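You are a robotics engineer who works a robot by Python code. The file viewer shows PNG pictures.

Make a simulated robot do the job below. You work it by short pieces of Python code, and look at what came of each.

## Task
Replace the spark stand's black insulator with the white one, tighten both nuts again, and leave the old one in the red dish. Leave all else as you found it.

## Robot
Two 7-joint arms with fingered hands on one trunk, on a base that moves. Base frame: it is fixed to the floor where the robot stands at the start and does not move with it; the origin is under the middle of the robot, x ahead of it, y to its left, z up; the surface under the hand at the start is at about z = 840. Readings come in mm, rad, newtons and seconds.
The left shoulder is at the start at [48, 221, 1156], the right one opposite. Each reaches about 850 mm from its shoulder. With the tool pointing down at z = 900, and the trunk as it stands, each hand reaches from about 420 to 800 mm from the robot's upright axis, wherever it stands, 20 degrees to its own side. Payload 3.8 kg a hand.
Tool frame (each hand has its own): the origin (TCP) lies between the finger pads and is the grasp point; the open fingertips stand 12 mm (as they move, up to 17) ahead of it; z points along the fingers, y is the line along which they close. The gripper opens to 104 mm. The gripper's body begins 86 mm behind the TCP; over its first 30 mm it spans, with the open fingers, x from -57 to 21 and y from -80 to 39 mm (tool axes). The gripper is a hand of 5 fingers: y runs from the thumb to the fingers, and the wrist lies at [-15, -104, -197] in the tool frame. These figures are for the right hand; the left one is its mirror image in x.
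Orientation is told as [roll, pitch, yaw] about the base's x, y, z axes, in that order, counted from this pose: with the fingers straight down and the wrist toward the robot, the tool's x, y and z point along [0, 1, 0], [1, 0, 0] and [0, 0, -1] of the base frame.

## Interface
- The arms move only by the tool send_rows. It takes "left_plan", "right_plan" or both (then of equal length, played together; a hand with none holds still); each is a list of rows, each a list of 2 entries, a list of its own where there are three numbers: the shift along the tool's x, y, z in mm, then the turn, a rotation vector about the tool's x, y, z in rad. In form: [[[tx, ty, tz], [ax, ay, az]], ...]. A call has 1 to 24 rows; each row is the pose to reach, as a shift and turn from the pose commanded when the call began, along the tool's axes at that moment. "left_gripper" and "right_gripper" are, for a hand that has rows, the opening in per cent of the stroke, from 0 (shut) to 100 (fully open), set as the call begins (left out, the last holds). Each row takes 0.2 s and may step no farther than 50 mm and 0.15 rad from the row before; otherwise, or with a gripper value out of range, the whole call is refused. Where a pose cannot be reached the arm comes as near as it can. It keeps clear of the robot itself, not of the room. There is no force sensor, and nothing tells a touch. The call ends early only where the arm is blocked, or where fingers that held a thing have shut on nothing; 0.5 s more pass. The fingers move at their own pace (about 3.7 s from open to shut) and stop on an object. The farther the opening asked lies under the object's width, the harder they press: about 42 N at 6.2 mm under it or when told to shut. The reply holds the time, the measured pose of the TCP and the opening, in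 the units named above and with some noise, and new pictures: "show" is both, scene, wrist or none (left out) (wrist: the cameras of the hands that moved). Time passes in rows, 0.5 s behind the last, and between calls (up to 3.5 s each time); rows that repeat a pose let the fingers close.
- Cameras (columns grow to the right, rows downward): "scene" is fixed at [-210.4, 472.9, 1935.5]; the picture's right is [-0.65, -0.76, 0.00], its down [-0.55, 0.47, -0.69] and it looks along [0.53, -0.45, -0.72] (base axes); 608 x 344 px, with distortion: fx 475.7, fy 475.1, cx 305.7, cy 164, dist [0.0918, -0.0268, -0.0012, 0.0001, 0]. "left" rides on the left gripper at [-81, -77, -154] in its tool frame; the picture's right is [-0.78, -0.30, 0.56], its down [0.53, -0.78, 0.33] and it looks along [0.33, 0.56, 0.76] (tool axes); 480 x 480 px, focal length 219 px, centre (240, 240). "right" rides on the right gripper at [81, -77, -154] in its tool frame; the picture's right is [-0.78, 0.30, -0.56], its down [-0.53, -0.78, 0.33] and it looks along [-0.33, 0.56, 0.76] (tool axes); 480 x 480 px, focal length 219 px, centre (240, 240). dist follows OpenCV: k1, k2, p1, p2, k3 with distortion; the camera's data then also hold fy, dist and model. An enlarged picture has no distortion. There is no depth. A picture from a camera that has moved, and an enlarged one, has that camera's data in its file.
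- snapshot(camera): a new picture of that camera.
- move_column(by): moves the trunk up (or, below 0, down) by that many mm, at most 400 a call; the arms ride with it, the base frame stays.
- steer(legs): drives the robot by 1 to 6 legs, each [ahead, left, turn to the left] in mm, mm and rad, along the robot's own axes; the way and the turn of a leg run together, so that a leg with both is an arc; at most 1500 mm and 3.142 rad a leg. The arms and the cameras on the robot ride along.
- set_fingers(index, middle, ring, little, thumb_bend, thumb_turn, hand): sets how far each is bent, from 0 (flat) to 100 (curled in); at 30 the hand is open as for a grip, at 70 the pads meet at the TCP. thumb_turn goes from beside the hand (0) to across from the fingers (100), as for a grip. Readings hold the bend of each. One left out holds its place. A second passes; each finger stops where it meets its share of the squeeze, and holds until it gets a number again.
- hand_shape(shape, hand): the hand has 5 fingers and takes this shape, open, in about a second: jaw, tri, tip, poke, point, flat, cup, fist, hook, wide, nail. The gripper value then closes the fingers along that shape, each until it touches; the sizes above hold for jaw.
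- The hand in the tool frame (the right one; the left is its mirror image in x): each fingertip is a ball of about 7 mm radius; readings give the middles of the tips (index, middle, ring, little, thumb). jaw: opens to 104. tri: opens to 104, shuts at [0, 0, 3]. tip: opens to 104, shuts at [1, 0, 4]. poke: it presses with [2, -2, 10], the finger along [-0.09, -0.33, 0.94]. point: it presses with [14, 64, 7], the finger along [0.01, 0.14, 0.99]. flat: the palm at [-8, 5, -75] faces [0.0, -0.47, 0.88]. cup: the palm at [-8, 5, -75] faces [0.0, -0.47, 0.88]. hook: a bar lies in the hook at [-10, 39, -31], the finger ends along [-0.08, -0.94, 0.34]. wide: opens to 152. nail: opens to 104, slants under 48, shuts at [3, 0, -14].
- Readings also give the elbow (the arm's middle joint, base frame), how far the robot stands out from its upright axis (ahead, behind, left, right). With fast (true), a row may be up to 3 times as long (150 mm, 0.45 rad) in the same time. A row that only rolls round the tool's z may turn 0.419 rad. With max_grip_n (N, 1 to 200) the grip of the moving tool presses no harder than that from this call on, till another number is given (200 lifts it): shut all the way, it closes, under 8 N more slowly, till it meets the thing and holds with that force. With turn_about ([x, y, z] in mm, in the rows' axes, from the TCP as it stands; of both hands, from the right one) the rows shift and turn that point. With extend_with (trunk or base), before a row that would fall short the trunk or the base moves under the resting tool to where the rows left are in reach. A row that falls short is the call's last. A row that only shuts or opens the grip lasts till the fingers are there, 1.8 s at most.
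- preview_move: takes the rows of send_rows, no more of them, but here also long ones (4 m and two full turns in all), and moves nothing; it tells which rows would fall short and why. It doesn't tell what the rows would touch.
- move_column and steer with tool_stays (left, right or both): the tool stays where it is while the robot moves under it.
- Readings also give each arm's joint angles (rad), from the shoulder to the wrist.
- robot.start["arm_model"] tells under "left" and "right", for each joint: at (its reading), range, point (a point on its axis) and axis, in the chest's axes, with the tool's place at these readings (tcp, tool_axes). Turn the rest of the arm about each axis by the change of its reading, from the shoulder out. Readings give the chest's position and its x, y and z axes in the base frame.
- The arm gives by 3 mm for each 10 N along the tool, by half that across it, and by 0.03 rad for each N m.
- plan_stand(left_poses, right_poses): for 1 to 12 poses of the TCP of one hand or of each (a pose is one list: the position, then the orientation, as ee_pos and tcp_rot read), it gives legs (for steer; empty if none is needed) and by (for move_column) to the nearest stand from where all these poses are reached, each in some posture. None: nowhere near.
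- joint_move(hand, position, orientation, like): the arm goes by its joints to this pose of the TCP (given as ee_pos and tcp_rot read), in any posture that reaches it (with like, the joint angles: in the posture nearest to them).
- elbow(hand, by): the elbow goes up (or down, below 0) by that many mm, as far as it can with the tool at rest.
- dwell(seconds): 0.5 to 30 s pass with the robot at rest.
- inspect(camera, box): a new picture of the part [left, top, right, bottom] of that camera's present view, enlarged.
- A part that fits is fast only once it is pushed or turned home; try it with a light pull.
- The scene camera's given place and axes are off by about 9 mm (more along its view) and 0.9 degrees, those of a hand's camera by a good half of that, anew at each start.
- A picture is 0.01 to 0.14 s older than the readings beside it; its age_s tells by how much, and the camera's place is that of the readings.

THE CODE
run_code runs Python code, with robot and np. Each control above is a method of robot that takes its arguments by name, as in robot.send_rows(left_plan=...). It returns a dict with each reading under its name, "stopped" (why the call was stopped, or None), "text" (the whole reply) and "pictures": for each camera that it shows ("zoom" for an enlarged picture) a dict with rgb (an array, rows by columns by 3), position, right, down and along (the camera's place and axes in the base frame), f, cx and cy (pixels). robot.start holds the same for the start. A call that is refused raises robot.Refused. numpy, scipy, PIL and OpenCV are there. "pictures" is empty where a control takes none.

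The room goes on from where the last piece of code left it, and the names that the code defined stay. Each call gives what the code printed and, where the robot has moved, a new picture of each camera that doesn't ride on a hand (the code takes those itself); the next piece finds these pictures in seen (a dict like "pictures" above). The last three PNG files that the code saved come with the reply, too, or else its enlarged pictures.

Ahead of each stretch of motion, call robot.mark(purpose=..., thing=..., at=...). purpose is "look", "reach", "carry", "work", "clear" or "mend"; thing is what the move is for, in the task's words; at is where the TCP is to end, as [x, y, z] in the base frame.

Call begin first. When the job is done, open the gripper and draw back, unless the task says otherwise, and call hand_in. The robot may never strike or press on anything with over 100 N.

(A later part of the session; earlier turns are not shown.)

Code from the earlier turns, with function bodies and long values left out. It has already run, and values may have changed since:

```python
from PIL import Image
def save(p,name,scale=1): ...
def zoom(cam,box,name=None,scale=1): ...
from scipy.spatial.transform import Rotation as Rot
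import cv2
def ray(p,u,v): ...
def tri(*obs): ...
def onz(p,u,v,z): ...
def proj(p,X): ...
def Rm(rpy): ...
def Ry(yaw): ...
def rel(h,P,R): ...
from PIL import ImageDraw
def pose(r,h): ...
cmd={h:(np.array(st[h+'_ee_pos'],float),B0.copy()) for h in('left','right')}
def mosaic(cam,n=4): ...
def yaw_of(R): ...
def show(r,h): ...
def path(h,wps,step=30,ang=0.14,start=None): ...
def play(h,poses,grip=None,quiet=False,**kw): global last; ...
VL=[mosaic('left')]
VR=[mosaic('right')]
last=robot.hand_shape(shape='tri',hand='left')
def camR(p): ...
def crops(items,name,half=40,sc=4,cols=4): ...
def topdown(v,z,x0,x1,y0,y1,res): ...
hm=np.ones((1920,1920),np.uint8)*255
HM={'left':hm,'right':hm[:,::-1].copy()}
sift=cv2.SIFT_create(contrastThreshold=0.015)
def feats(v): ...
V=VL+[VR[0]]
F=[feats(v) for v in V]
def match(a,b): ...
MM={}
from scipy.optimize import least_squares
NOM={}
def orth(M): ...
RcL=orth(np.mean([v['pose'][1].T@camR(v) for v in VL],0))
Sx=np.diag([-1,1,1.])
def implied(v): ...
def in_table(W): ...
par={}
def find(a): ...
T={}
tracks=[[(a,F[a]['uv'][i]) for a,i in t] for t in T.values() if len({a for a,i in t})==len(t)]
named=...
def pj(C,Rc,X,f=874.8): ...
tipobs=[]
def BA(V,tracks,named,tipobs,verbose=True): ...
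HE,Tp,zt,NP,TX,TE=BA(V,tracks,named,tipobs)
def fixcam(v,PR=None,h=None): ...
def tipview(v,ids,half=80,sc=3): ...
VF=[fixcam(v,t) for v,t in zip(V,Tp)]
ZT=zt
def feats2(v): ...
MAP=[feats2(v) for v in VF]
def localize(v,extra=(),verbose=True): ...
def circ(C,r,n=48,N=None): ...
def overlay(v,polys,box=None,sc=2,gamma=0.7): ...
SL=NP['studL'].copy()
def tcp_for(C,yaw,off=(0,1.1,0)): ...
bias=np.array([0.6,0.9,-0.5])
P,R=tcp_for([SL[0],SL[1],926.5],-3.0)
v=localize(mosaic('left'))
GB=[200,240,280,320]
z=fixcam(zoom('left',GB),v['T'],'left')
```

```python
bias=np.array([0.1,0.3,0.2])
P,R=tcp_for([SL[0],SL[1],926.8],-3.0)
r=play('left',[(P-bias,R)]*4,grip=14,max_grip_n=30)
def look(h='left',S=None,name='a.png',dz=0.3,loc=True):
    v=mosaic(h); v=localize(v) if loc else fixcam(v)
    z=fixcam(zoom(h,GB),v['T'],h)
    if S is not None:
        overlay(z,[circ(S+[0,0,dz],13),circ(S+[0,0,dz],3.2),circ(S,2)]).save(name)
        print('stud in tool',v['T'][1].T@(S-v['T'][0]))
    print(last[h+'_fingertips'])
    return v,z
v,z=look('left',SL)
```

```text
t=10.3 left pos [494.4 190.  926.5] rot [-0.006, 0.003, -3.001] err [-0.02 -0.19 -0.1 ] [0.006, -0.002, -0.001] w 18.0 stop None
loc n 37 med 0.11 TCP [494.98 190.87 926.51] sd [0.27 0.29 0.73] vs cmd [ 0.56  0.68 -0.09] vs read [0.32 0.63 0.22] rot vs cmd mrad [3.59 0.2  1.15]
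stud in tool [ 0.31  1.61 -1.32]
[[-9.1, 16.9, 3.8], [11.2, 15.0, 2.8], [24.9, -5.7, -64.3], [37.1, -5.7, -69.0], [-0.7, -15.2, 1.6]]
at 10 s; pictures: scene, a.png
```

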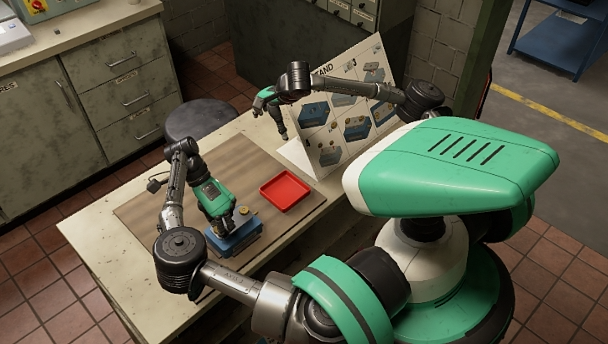

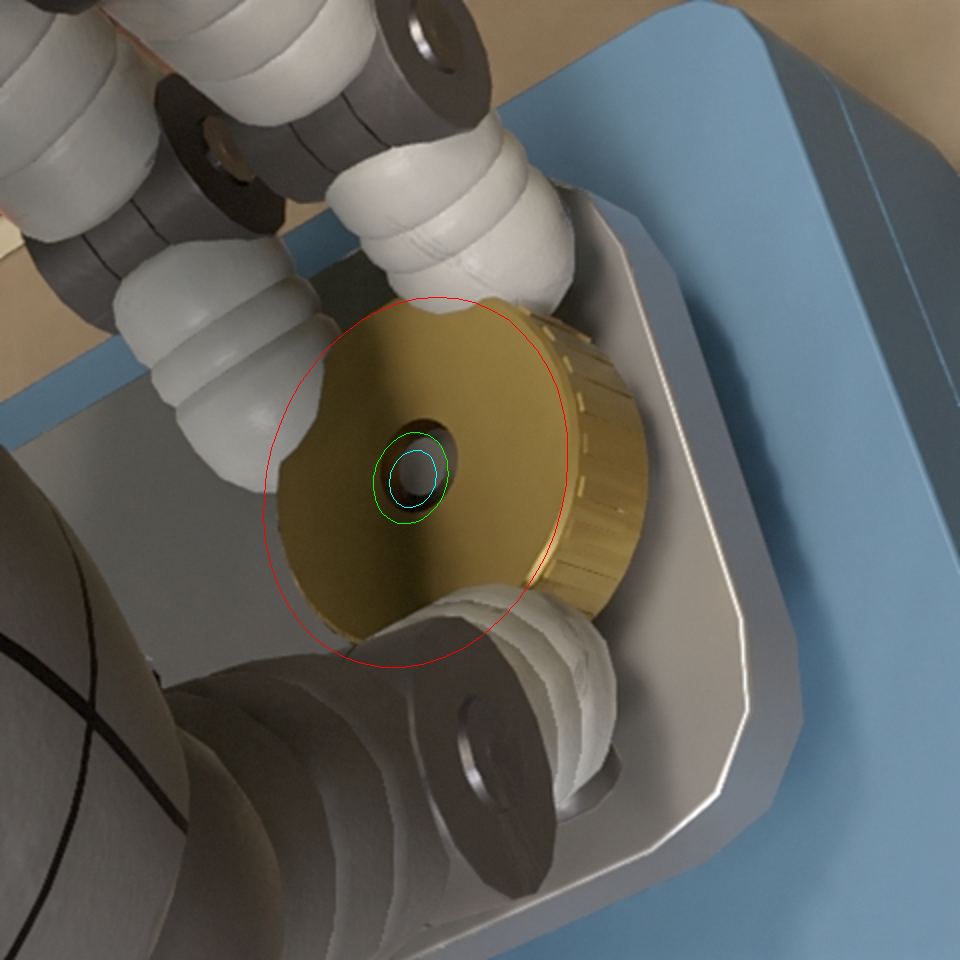

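```python
OFF=np.array([0,1.6,0])
def arc(C,y0,y1,z0,z1,step=0.14,off=None,b=None):
    off=OFF if off is None else off; b=bias if b is None else b
    n=int(np.ceil(abs(y1-y0)/step-1e-6)); out=[]
    for i in range(1,n+1):
        P,R=tcp_for([C[0],C[1],z0+(z1-z0)*i/n],y0+(y1-y0)*i/n,off); out.append((P-b,R))
    return out
robot.mark(purpose='work',thing='left nut',at=[493,190,927])
r=play('left',arc(SL,-3.0,0.14,926.5,927.2))
v,z=look('left',SL); save(v,'b.png',.5); zoom('scene',[190,200,280,260],'c.png',2); print(r['left_joint angles'])
```

```text
t=15.5 left pos [491.4 189.6 926.8] rot [-0.003, -0.003, 0.142] err [-0.34 -0.21 -0.2 ] [-0.003, -0.003, 0.002] w 18.4 stop None
loc n 101 med 0.12 TCP [490.82 190.01 927.63] sd [0.11 0.16 0.11] vs cmd [-0.92  0.19  0.63] vs read [ 0.13 -0.35  0.34] rot vs cmd mrad [-1.4  -1.47 -0.23]
stud in tool [-0.04  2.63 -0.19]
[[-8.8, 16.0, 3.5], [9.1, 15.5, 2.5], [25.5, -3.9, -67.0], [35.9, -6.0, -70.7], [1.5, -15.7, 2.0]]
[1.96, 1.072, -1.932, 2.19, 0.937, -1.222, 1.414]
at 16 s; pictures: scene, a.png, b.png, c.png
```

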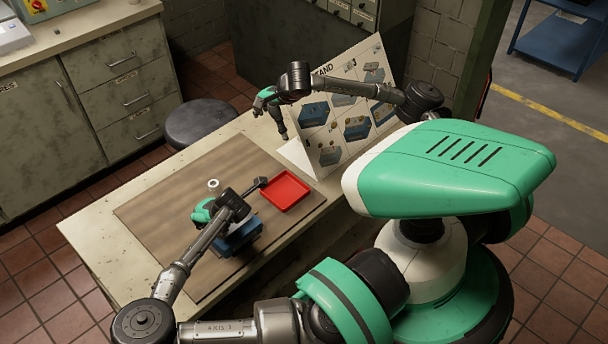

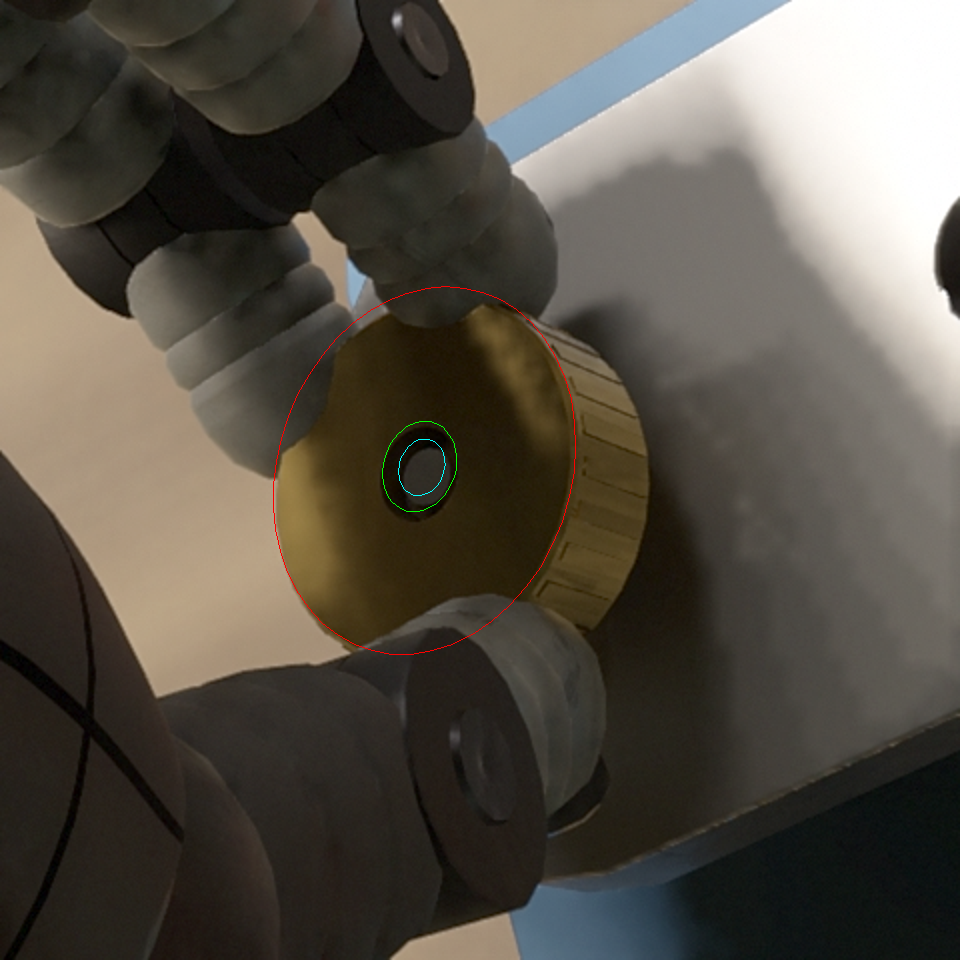

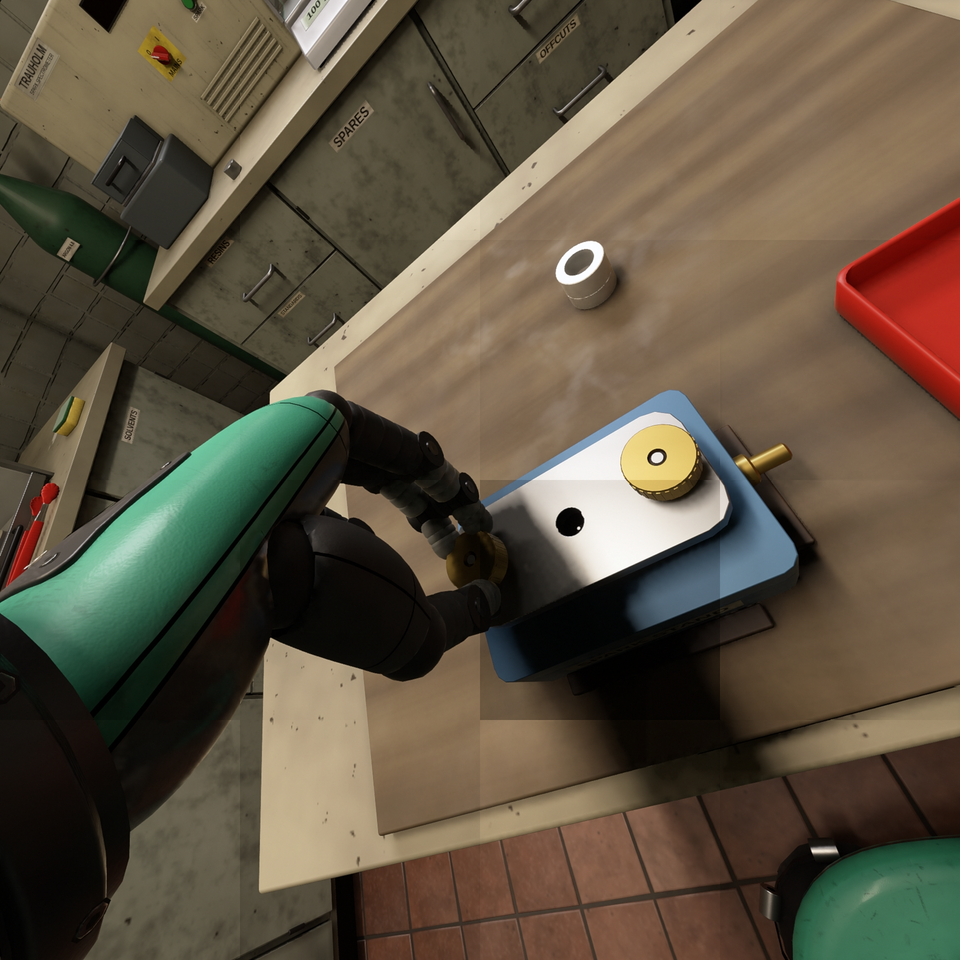

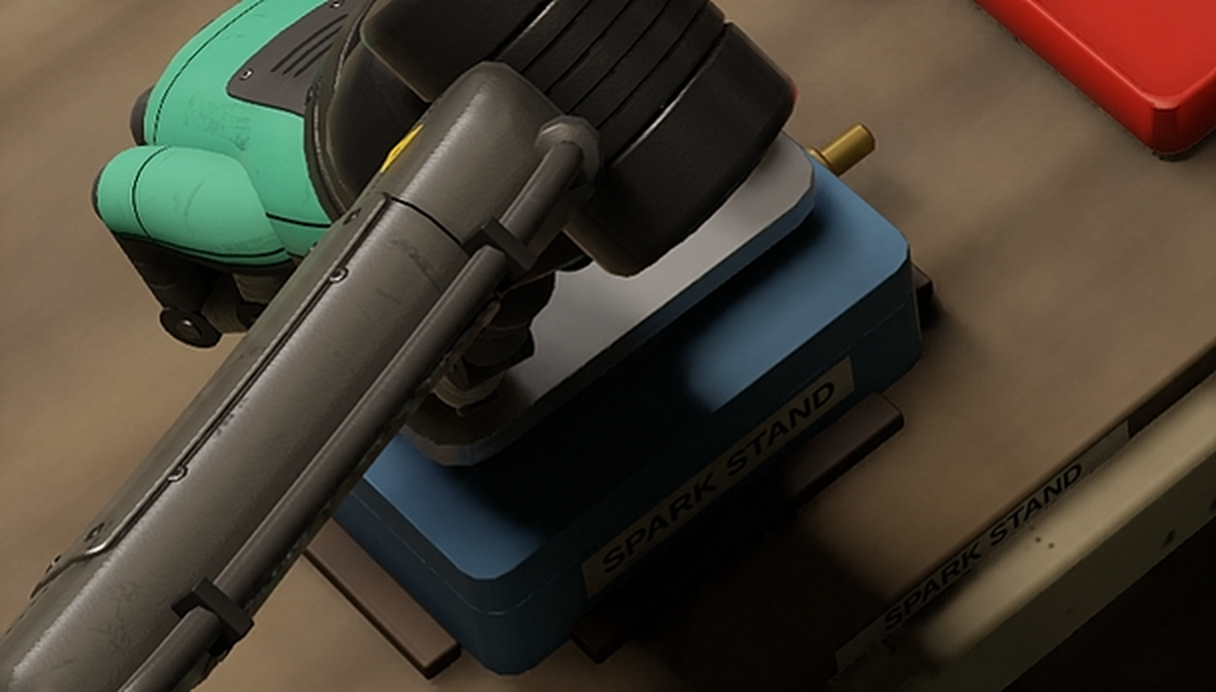

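```python
VL.append(v)
vA=v
def bil(img,uv):
    from scipy.ndimage import map_coordinates
    return np.stack([map_coordinates(img[...,c],[uv[...,1]-.5,uv[...,0]-.5],order=1,mode='nearest') for c in range(3)],-1)
r=play('left',[cmd['left']]*2+arc(SL,0.14,-3.0,927.2,926.3,0.145),grip=36)
v,z=look('left',SL); print(r['left_joint angles'])
save(z,'b.png',2)
```

```text
t=21.7 left pos [494.3 191.2 925.2] rot [-0.001, 0.001, -3.006] err [-0.61  0.94 -0.9 ] [0.001, -0.001, -0.006] w 36.1 stop None
loc n 29 med 0.13 TCP [493.41 190.45 926.16] sd [0.41 0.4  1.01] vs cmd [-1.5   0.19  0.06] vs read [-0.34 -0.14  0.64] rot vs cmd mrad [-1.03 -2.91  2.04]
stud in tool [ 0.12 -0.   -1.67]
[[-8.0, 26.4, 4.5], [8.3, 24.4, 4.3], [24.2, -7.5, -55.9], [36.0, -7.9, -62.1], [0.9, -27.3, 3.6]]
[1.745, 0.545, -1.745, 1.148, 2.107, -1.925, -2.356]
at 22 s; pictures: scene, a.png, b.png
```

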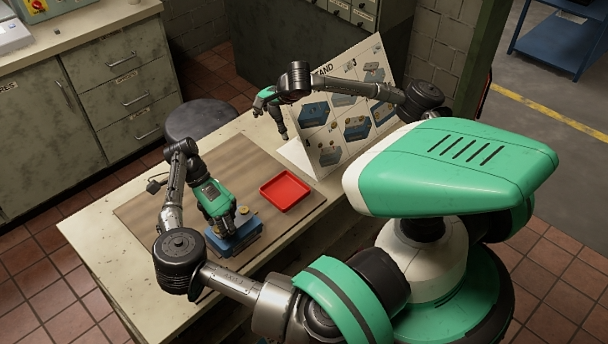

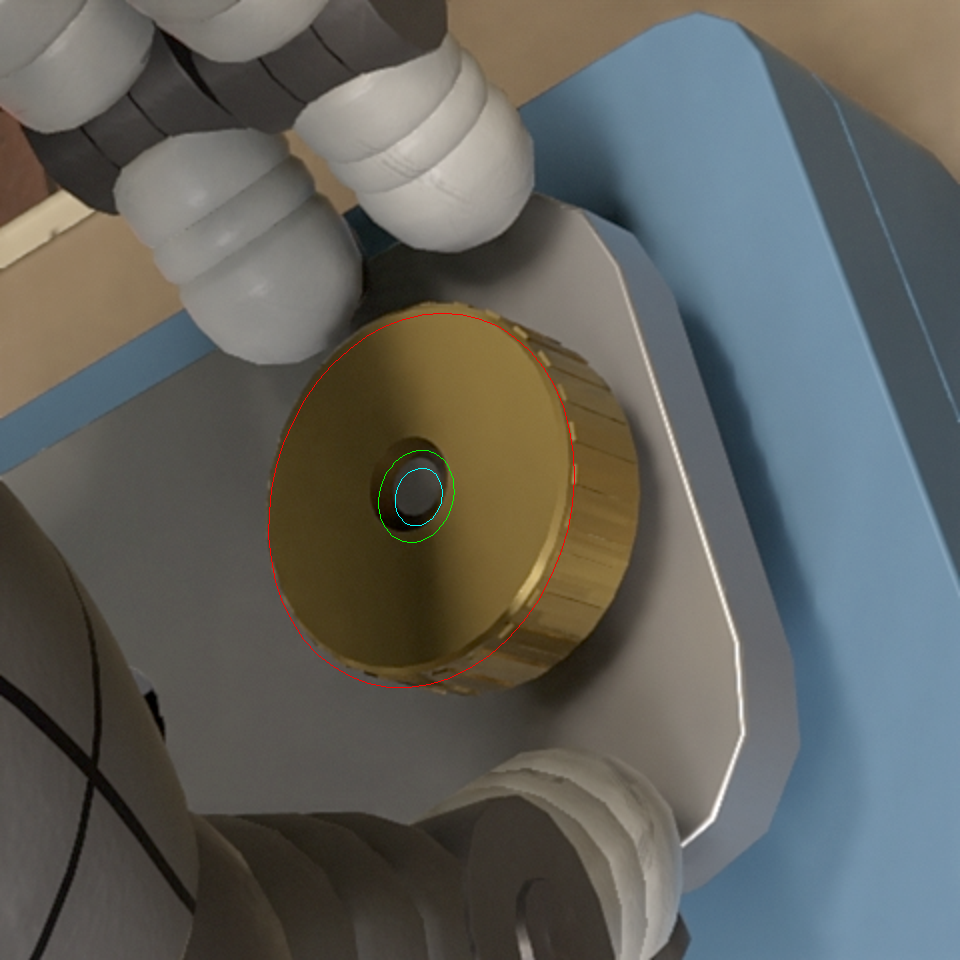

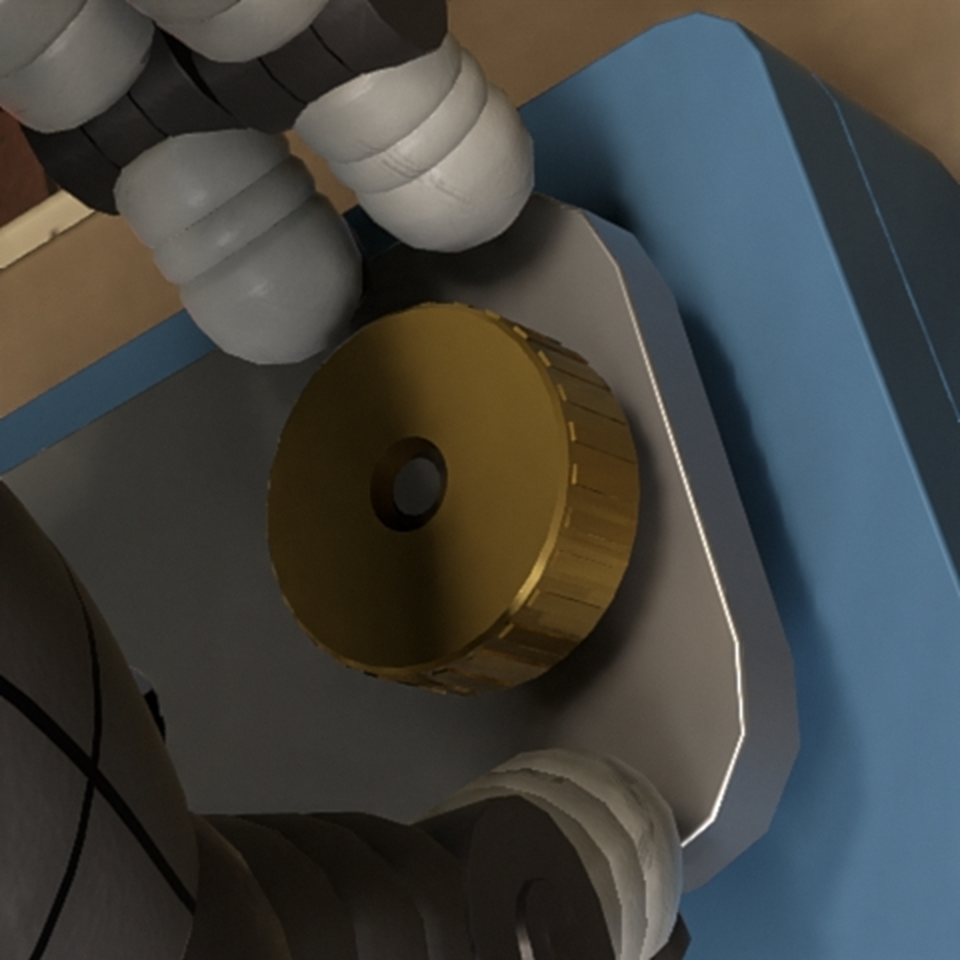

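```python
OFF=np.array([0,1.9,0]); bias=np.array([-0.3,0.2,0.2])
def at(C,yaw,z,off=None,b=None):
    P,R=tcp_for([C[0],C[1],z],yaw,OFF if off is None else off); return (P-(bias if b is None else b),R)
try:
    r=play('left',[at(SL,-3.0,926.6)]*4+arc(SL,-3.0,0.14,926.6,929.2,0.2),grip=14,max_grip_n=15)
except robot.Refused as e:
    print('refused',e)
v,z=look('left',SL,dz=1.8); save(z,'b.png',2)
```

```text
t=27.0 left pos [491.7 191.  927. ] rot [-0.001, -0.001, 0.141] err [-0.15  1.13 -2.  ] [-0.001, -0.001, 0.001] w 17.6 stop None
loc n 101 med 0.08 TCP [492.2  190.57 927.74] sd [0.1  0.15 0.1 ] vs cmd [ 0.36  0.7  -1.26] vs read [ 0.73 -0.06  0.4 ] rot vs cmd mrad [ 1.67  2.71 -0.56]
stud in tool [-0.4   1.18 -0.09]
[[-9.2, 15.4, 3.4], [9.3, 15.0, 4.1], [24.3, -4.4, -66.0], [36.8, -6.4, -71.0], [0.1, -17.3, 2.9]]
at 27 s; pictures: scene, a.png, b.png
```

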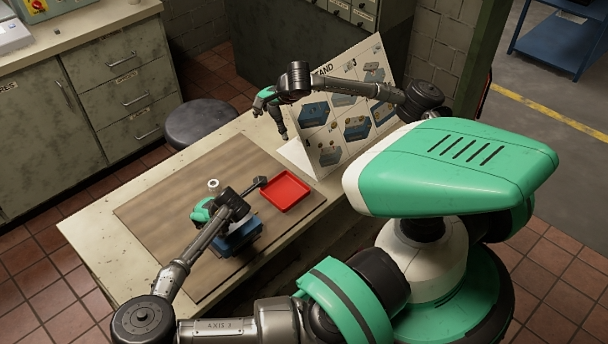

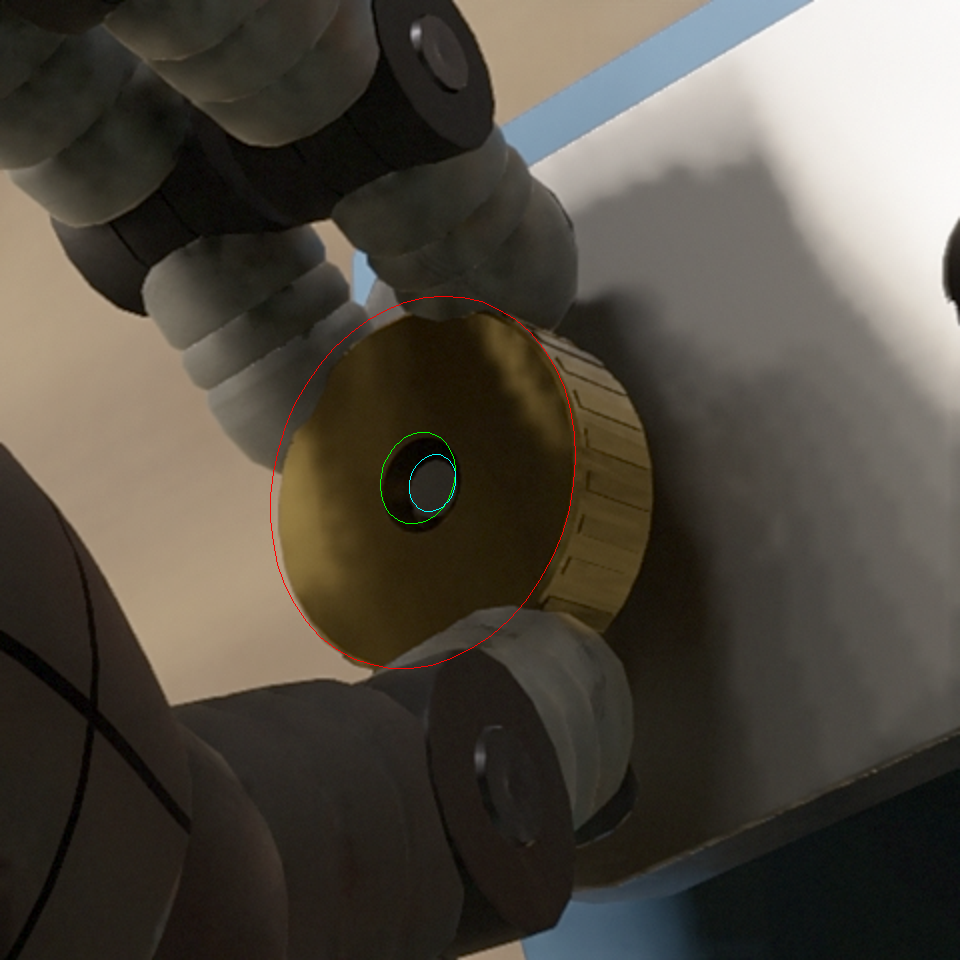

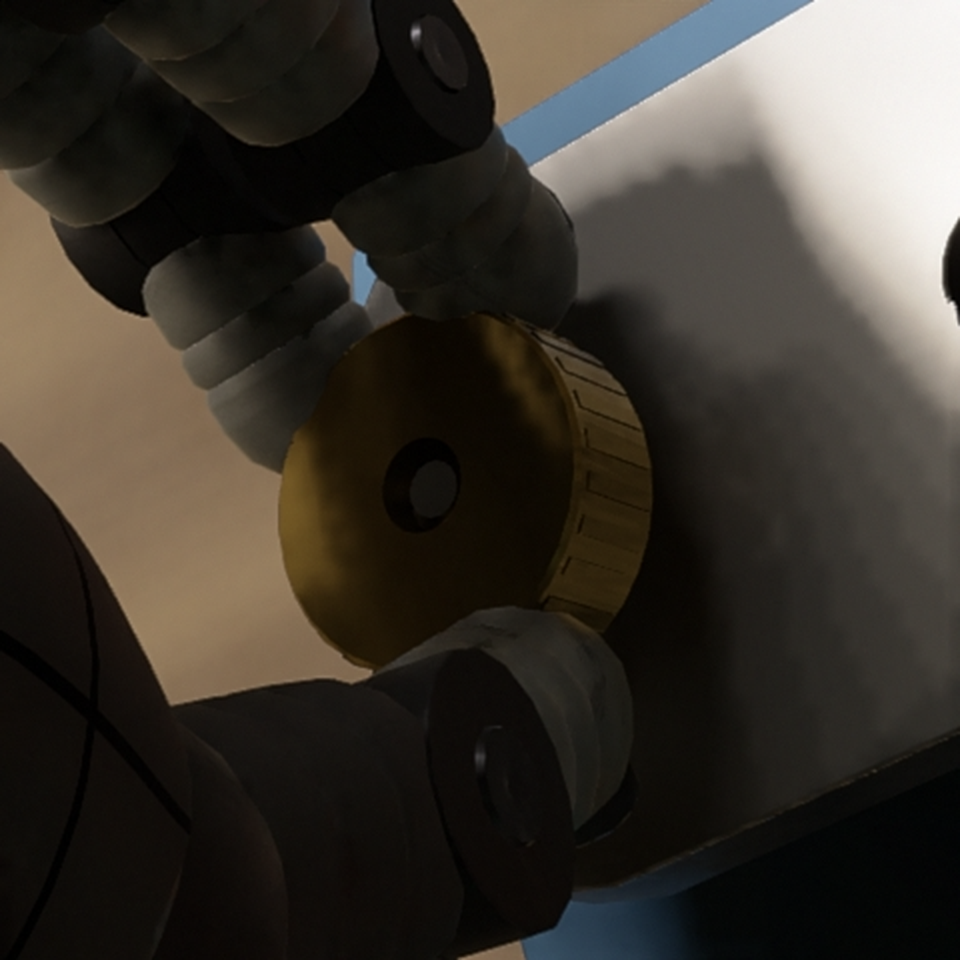

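```python
VL.append(v)
def back(C,z0,z1,y0=0.14,y1=-3.0):
    return play('left',[at(C,y0,z0)]*2+arc(C,y0,y1,z0,z1,0.29),grip=36)
def unscrew(C,z0,z1,N=15,y0=-3.0,y1=0.14):
    return play('left',[at(C,y0,z0)]*4+arc(C,y0,y1,z0,z1,0.2),grip=14,max_grip_n=N)
back(SL,927.8,927.2)
z_open=zoom('left',GB)
unscrew(SL,927.2,929.7)
v,z=look('left',SL,dz=2.0); Image.fromarray(np.hstack([z_open['rgb'],z['rgb']])).resize((1440,720),Image.BICUBIC).save('b.png')
```

```text
t=30.2 left pos [495.7 193.  927.1] rot [0.004, -0.004, -3.0] err [0.09 2.59 0.1 ] [-0.005, 0.003, 0.0] w 37.2 stop None
t=35.3 left pos [491.  191.5 928.1] rot [-0.002, -0.003, 0.141] err [-0.85  1.63 -1.4 ] [-0.002, -0.003, 0.001] w 20.8 stop None
loc n 107 med 0.09 TCP [491.69 190.2  928.86] sd [0.09 0.14 0.1 ] vs cmd [-0.15  0.33 -0.64] vs read [ 0.48 -1.12  0.03] rot vs cmd mrad [-1.1  -2.79  0.81]
stud in tool [-0.11  1.73  1.04]
[[-8.9, 16.1, 4.4], [8.6, 16.2, 2.5], [24.9, -3.9, -65.1], [36.5, -6.3, -69.2], [-0.8, -15.8, 1.9]]
at 35 s; pictures: scene, a.png, b.png
```

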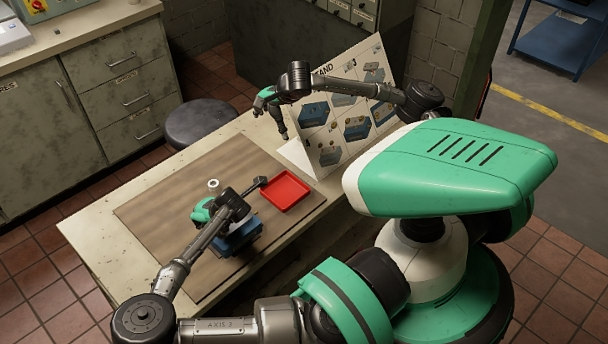

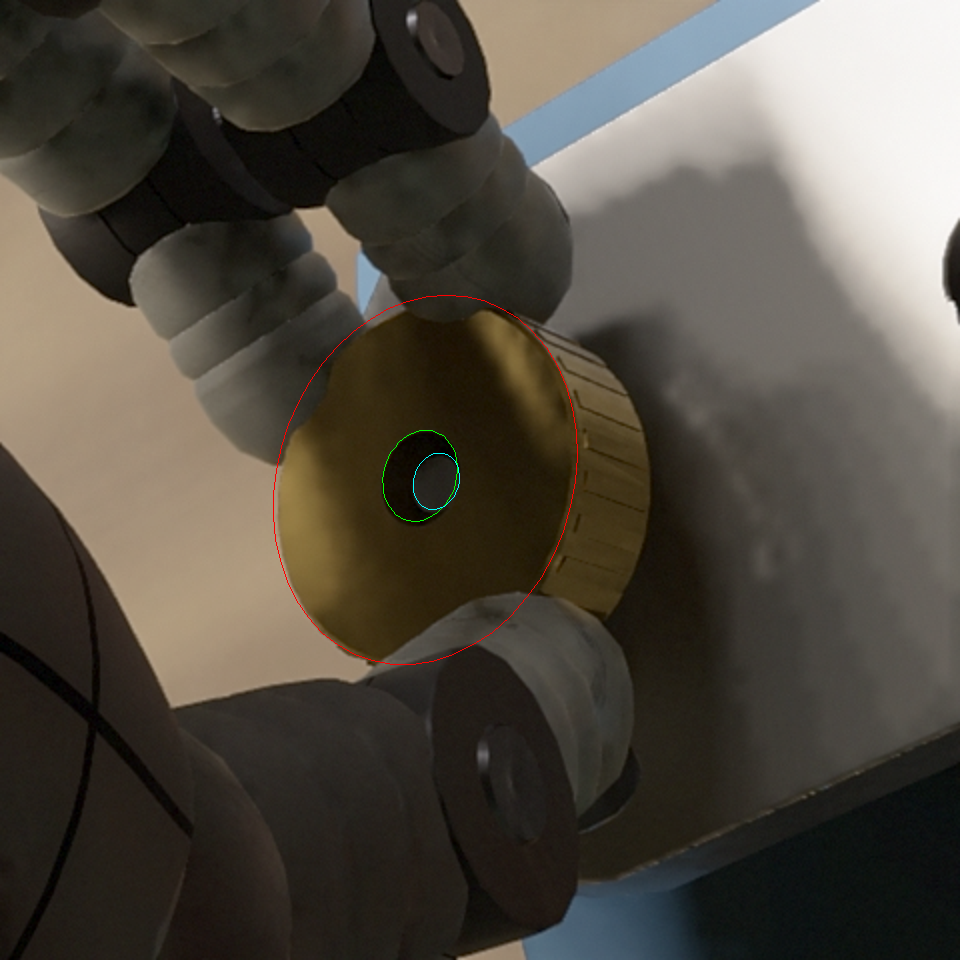

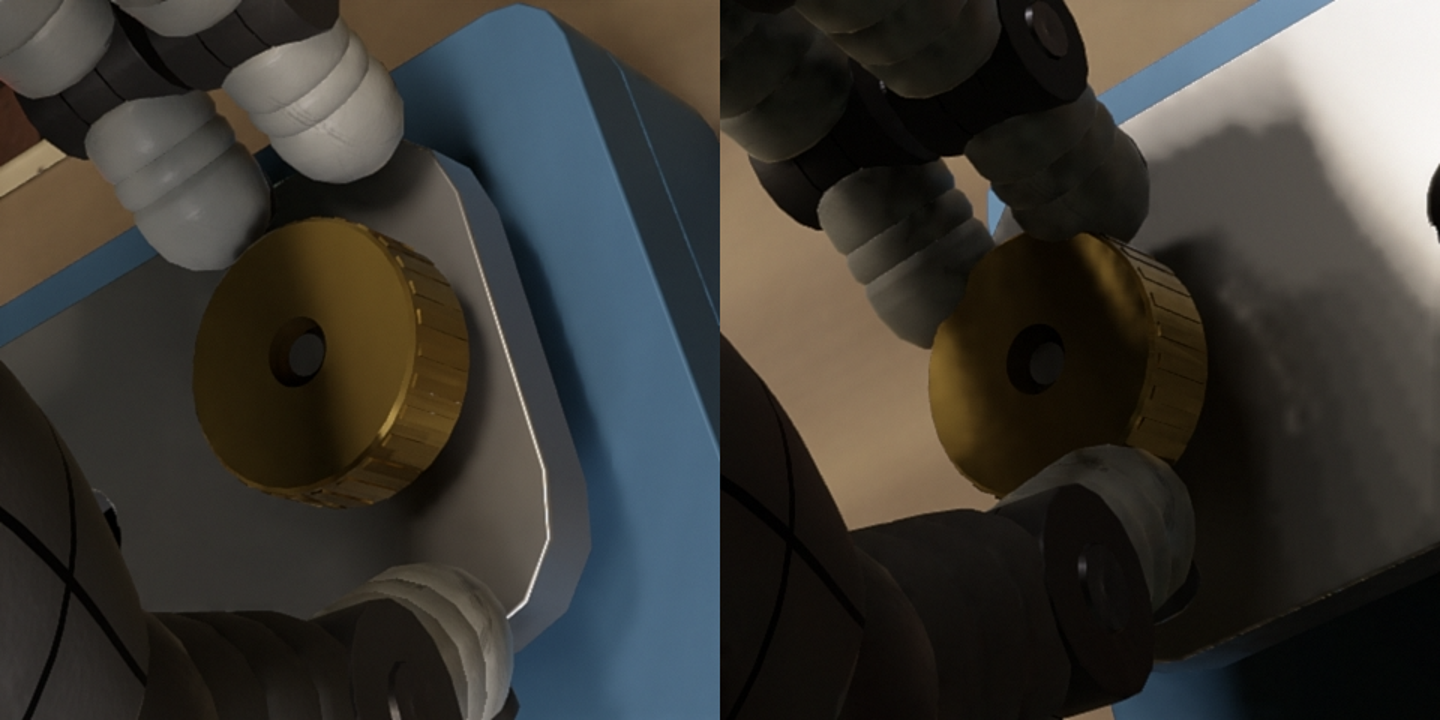

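```python
from scipy.ndimage import map_coordinates,gaussian_filter
def findhole(z,C,r=3.2,rng=16):
    g=gaussian_filter(np.log(z['rgb'][...,0].astype(float)+6),0.8)
    q=proj(z,circ(C,r,60))[:-1]; c=proj(z,np.array(C)); n=(q-c);n/=np.linalg.norm(n,axis=1)[:,None]
    def sc(d):
        a=q+d+1.5*n-.5;b=q+d-1.5*n-.5
        return np.clip(map_coordinates(g,[a[:,1],a[:,0]],order=1)-map_coordinates(g,[b[:,1],b[:,0]],order=1),-.5,.6).mean()
    ds=[np.array([i,j],float) for i in range(-rng,rng+1) for j in range(-rng,rng+1)]
    d=max(ds,key=sc); d=max([d+np.array([i,j])*.2 for i in range(-5,6) for j in range(-5,6)],key=sc)
    return c+d,sc(d)
def nut_h(z,S,guess):
    uv,s=findhole(z,S+[0,0,guess],rng=20); hs=np.arange(-3,20,.02); e=np.linalg.norm(proj(z,S+np.outer(hs,[0,0,1]))-uv,axis=1)
    print('nut top over stud %.2f  off-axis %.2f mm score %.2f'%(hs[e.argmin()],e.min()/7.1,s),'px',uv); return hs[e.argmin()]
hgt=nut_h(z,SL,2)
nst=3
for k in range(3):
    exp=0.35+0.5*nst
    back(SL,926.6+exp,925.7+exp)
    unscrew(SL,925.7+exp,928.7+exp); nst+=1
    v,z=look('left',SL,dz=exp+.5); hgt=nut_h(z,SL,exp+1.5); print('strokes',nst,'expected',exp+.5)
    if abs(hgt-exp-.5)>0.9: break
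```

```text
nut top over stud 1.68  off-axis 0.20 mm score 0.49 px [210.75 239.55]
t=38.4 left pos [495.7 191.3 927.4] rot [0.004, -0.006, -2.998] err [0.09 0.89 0.05] [-0.005, 0.005, 0.002] w 38.2 stop None
t=43.5 left pos [491.3 190.6 929.1] rot [-0.002, -0.001, 0.139] err [-0.55  0.73 -1.25] [-0.002, -0.001, -0.001] w 20.5 stop None
loc n 111 med 0.08 TCP [491.27 190.06 929.31] sd [0.1  0.15 0.1 ] vs cmd [-0.57  0.18 -1.04] vs read [-0.39 -1.18  0.25] rot vs cmd mrad [-2.3  -0.05 -6.01]
stud in tool [-0.    2.17  1.48]
[[-9.2, 17.2, 3.5], [8.5, 15.7, 3.9], [24.2, -4.8, -65.4], [36.6, -6.8, -71.4], [0.4, -15.8, 2.4]]
nut top over stud 2.20  off-axis 0.23 mm score 0.51 px [208.96 237.28]
strokes 4 expected 2.35
t=46.5 left pos [495.  192.1 928.8] rot [0.007, 0.001, -3.001] err [-0.61  1.69  0.95] [-0.007, -0.002, -0.001] w 38.9 stop None
t=51.5 left pos [492.7 191.  929.2] rot [-0.002, -0.003, 0.144] err [ 0.85  1.13 -1.65] [-0.002, -0.003, 0.004] w 21.4 stop None
loc n 97 med 0.08 TCP [492.06 189.78 930.21] sd [0.09 0.14 0.1 ] vs cmd [ 0.22 -0.09 -0.64] vs read [-0.   -0.91  1.54] rot vs cmd mrad [-0.57 -2.    2.92]
stud in tool [0.36 1.43 2.39]
[[-9.1, 16.4, 2.8], [9.3, 17.4, 4.2], [24.6, -3.7, -65.8], [36.8, -5.4, -70.4], [0.0, -17.0, 1.8]]
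nut top over stud 2.86  off-axis 0.21 mm score 0.53 px [209.52 243.34]
strokes 5 expected 2.85
t=54.6 left pos [495.2 191.2 926.5] rot [0.003, -0.002, -2.997] err [-0.41  0.79 -1.85] [-0.003, 0.002, 0.003] w 38.6 stop None
t=59.9 left pos [491.9 191.8 929.8] rot [0.0, -0.005, 0.137] err [ 0.05  1.93 -1.55] [0.001, -0.005, -0.003] w 20.2 stop None
loc n 98 med 0.07 TCP [492.04 190.67 929.77] sd [0.09 0.15 0.1 ] vs cmd [ 0.2   0.8  -1.58] vs read [-0.17 -0.92  0.6 ] rot vs cmd mrad [-2.2   0.77 -2.94]
stud in tool [-0.51  1.33  1.94]
[[-9.0, 16.7, 4.1], [9.2, 17.4, 4.2], [24.3, -4.2, -64.9], [36.6, -4.8, -70.1], [0.2, -15.6, 2.5]]
nut top over stud 3.64  off-axis 0.15 mm score 0.56 px [209.66 238.86]
strokes 6 expected 3.35
at 60 s; pictures: scene, a.png
```

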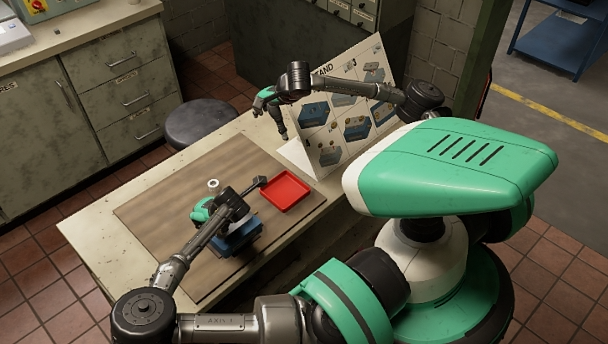

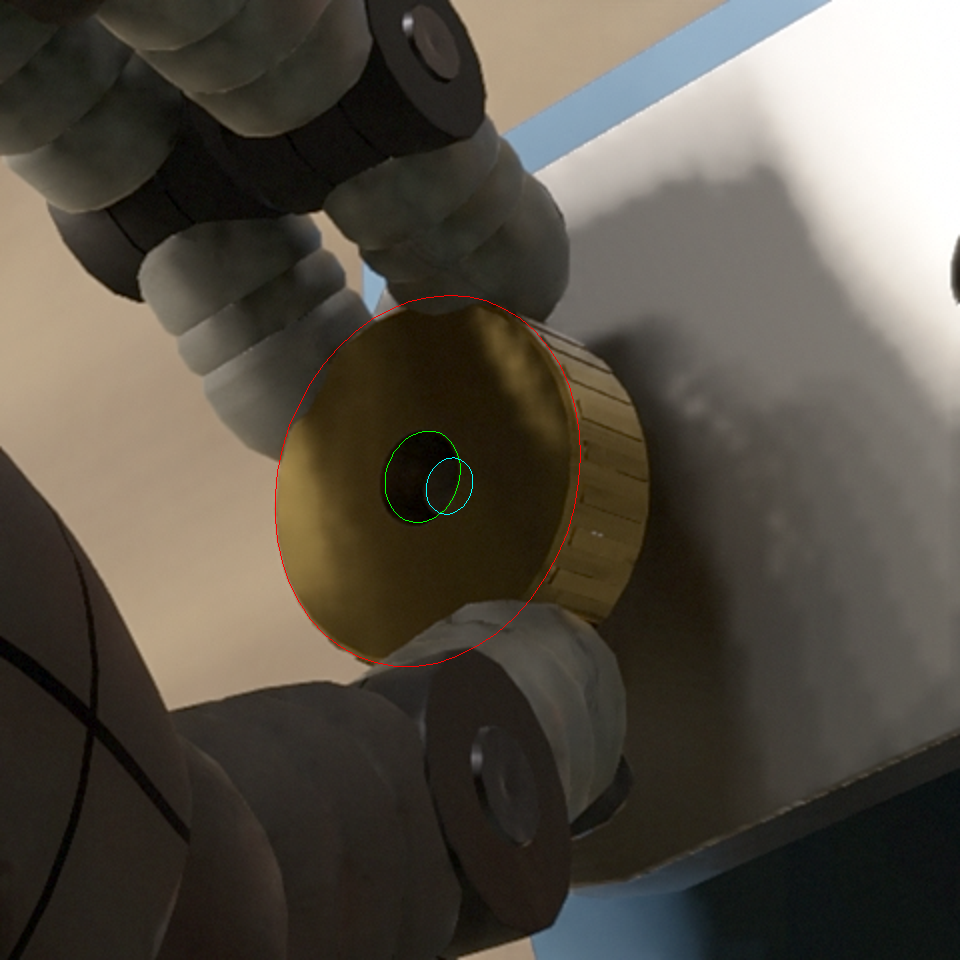

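```python
turned=6*3.14; HIST=[(turned,hgt)]
def brief(h='left'):
    v=localize(mosaic(h),verbose=False); z=fixcam(zoom(h,GB),v['T'],h); print('   TCP',v['T'][0],'vs cmd',v['T'][0]-cmd[h][0]); return v,z
exp=3.4
for k in range(4):
    y_now=yaw_of(cmd['left'][1])[2]
    back(SL,926.6+exp,925.8+exp,y0=y_now)
    unscrew(SL,925.8+exp,929.0+exp,y1=1.0); turned+=4
    v,z=brief(); hgt=nut_h(z,SL,exp+1.7); print('turns',turned/6.283,'expected',exp+.7); HIST.append((turned,hgt))
    if abs(hgt-exp-.7)>0.9: break
    exp=(exp+.7+hgt)/2
overlay(z,[circ(SL+[0,0,hgt],13),circ(SL+[0,0,hgt],3.2),circ(SL,2)]).save('a.png'); save(v,'b.png',.5)
```

```text
t=62.9 left pos [495.4 190.9 928.7] rot [0.002, -0.005, -3.004] err [-0.21  0.49 -0.3 ] [-0.003, 0.005, -0.004] w 37.7 stop None
t=68.8 left pos [492.6 189.2 930.8] rot [-0.003, -0.007, 1.003] err [-0.1   0.66 -1.4 ] [0.004, -0.006, 0.003] w 21.3 stop None
   TCP [493.5  188.84 930.9 ] vs cmd [ 0.8  0.3 -1.3]
nut top over stud 4.70  off-axis 0.48 mm score 0.46 px [204.   240.19]
turns 3.635206111730065 expected 4.1
t=72.4 left pos [496.  191.3 929.2] rot [0.008, -0.002, -3.0] err [ 0.39  0.89 -0.8 ] [-0.008, 0.001, 0.0] w 38.1 stop None
t=78.2 left pos [490.8 189.3 932.4] rot [-0.004, 0.0, 1.004] err [-1.9   0.76 -0.8 ] [-0.002, -0.003, 0.004] w 21.6 stop None
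   TCP [492.01 189.51 933.65] vs cmd [-0.69  0.97  0.45]
nut top over stud 9.88  off-axis 1.11 mm score 0.52 px [198.63 240.26]
turns 4.271844660194175 expected 5.100000000000003
at 78 s; pictures: scene, a.png, b.png
```

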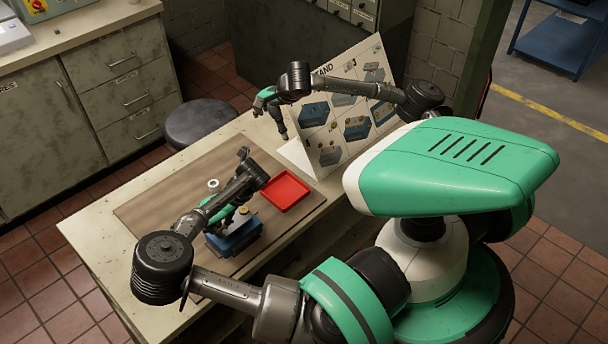

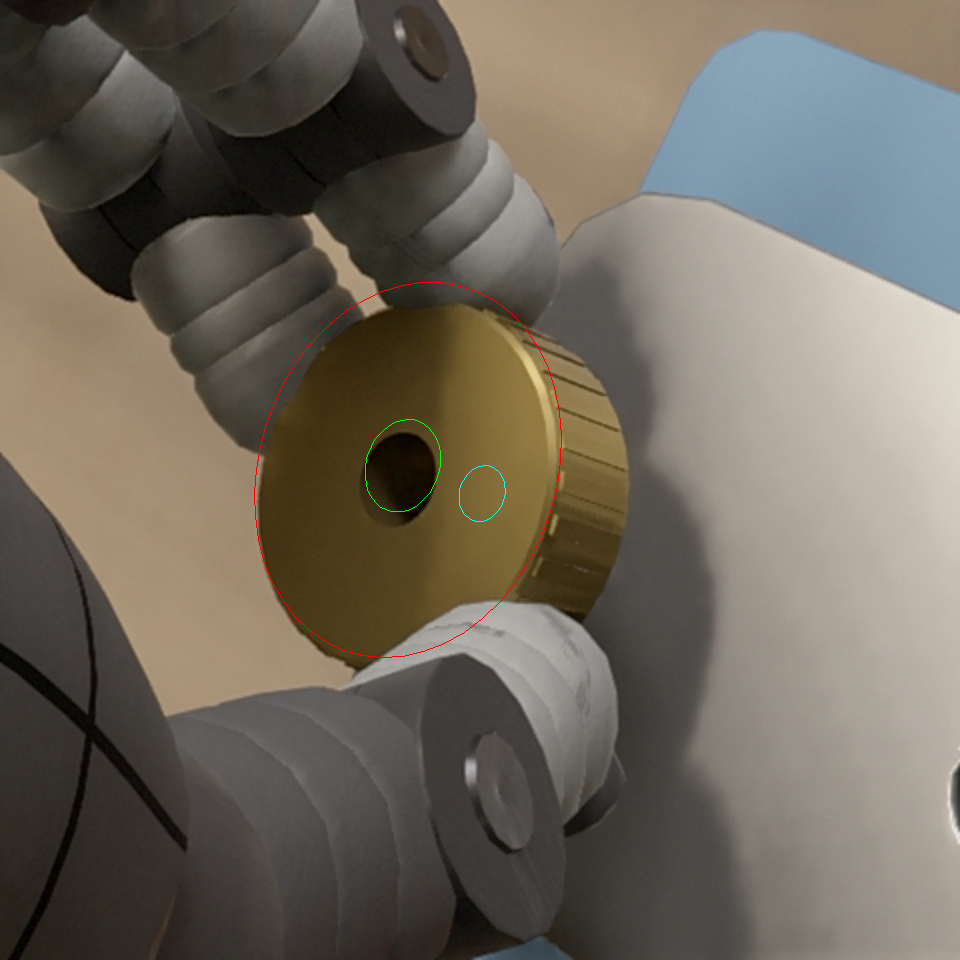

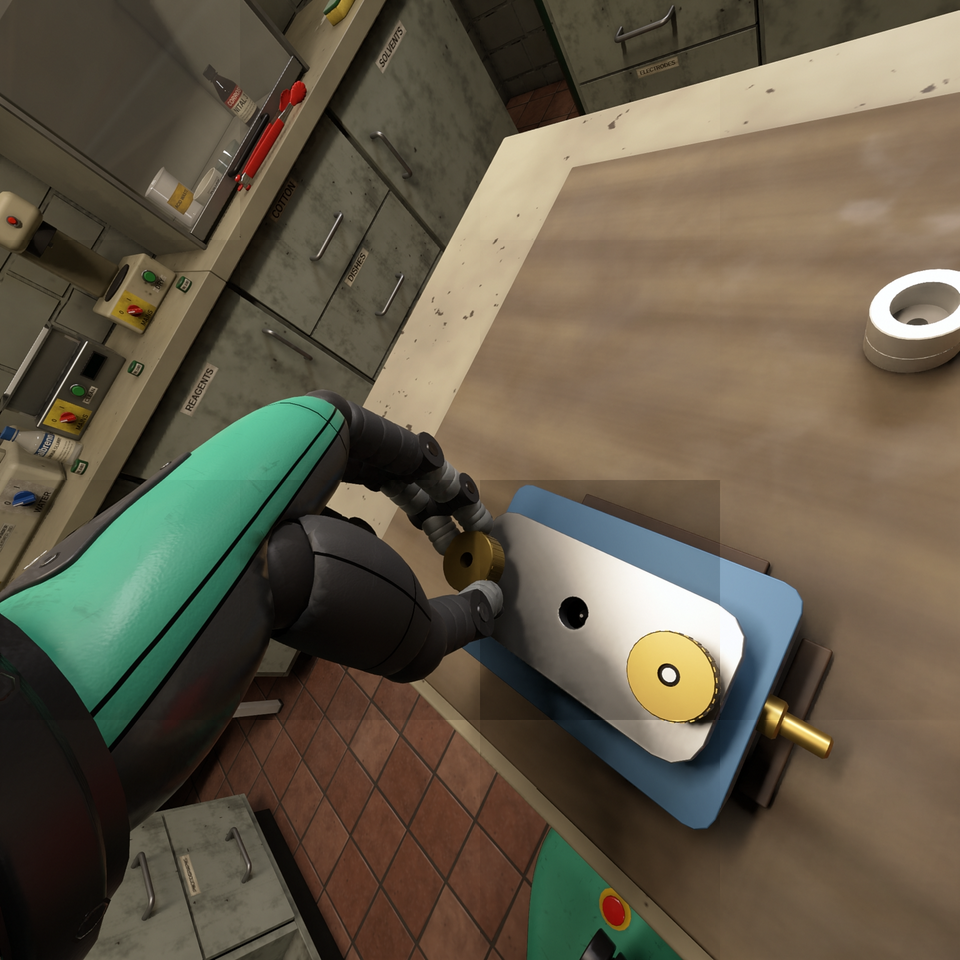

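```python
VL.append(v)
N1=np.array([600,280.,0]);N2=np.array([520,292.,0])
robot.mark(purpose='carry',thing='left nut',at=[600,280,865])
P,R=cmd['left']
play('left',path('left',[(P+[0,0,8],R,4),(P+[0,0,26],R,9)]))
v,z=look('left',SL,dz=35); save(z,'b.png',2)
```

```text
t=79.4 left pos [492.2 190.3 958.1] rot [-0.003, 0.0, 1.002] err [-0.5   1.76 -1.1 ] [-0.002, -0.003, 0.002] w 21.6 stop None
loc n 109 med 0.11 TCP [491.74 189.66 958.  ] sd [0.2  0.33 0.24] vs cmd [-0.96  1.12 -1.2 ] vs read [ 0.66 -0.26  0.31] rot vs cmd mrad [-2.33 -1.37  2.34]
stud in tool [-0.99  1.51 30.17]
[[-8.0, 17.6, 3.2], [9.3, 16.5, 2.3], [26.1, -4.7, -65.6], [36.9, -6.2, -71.4], [0.1, -15.7, 2.0]]
at 79 s; pictures: scene, a.png, b.png
```

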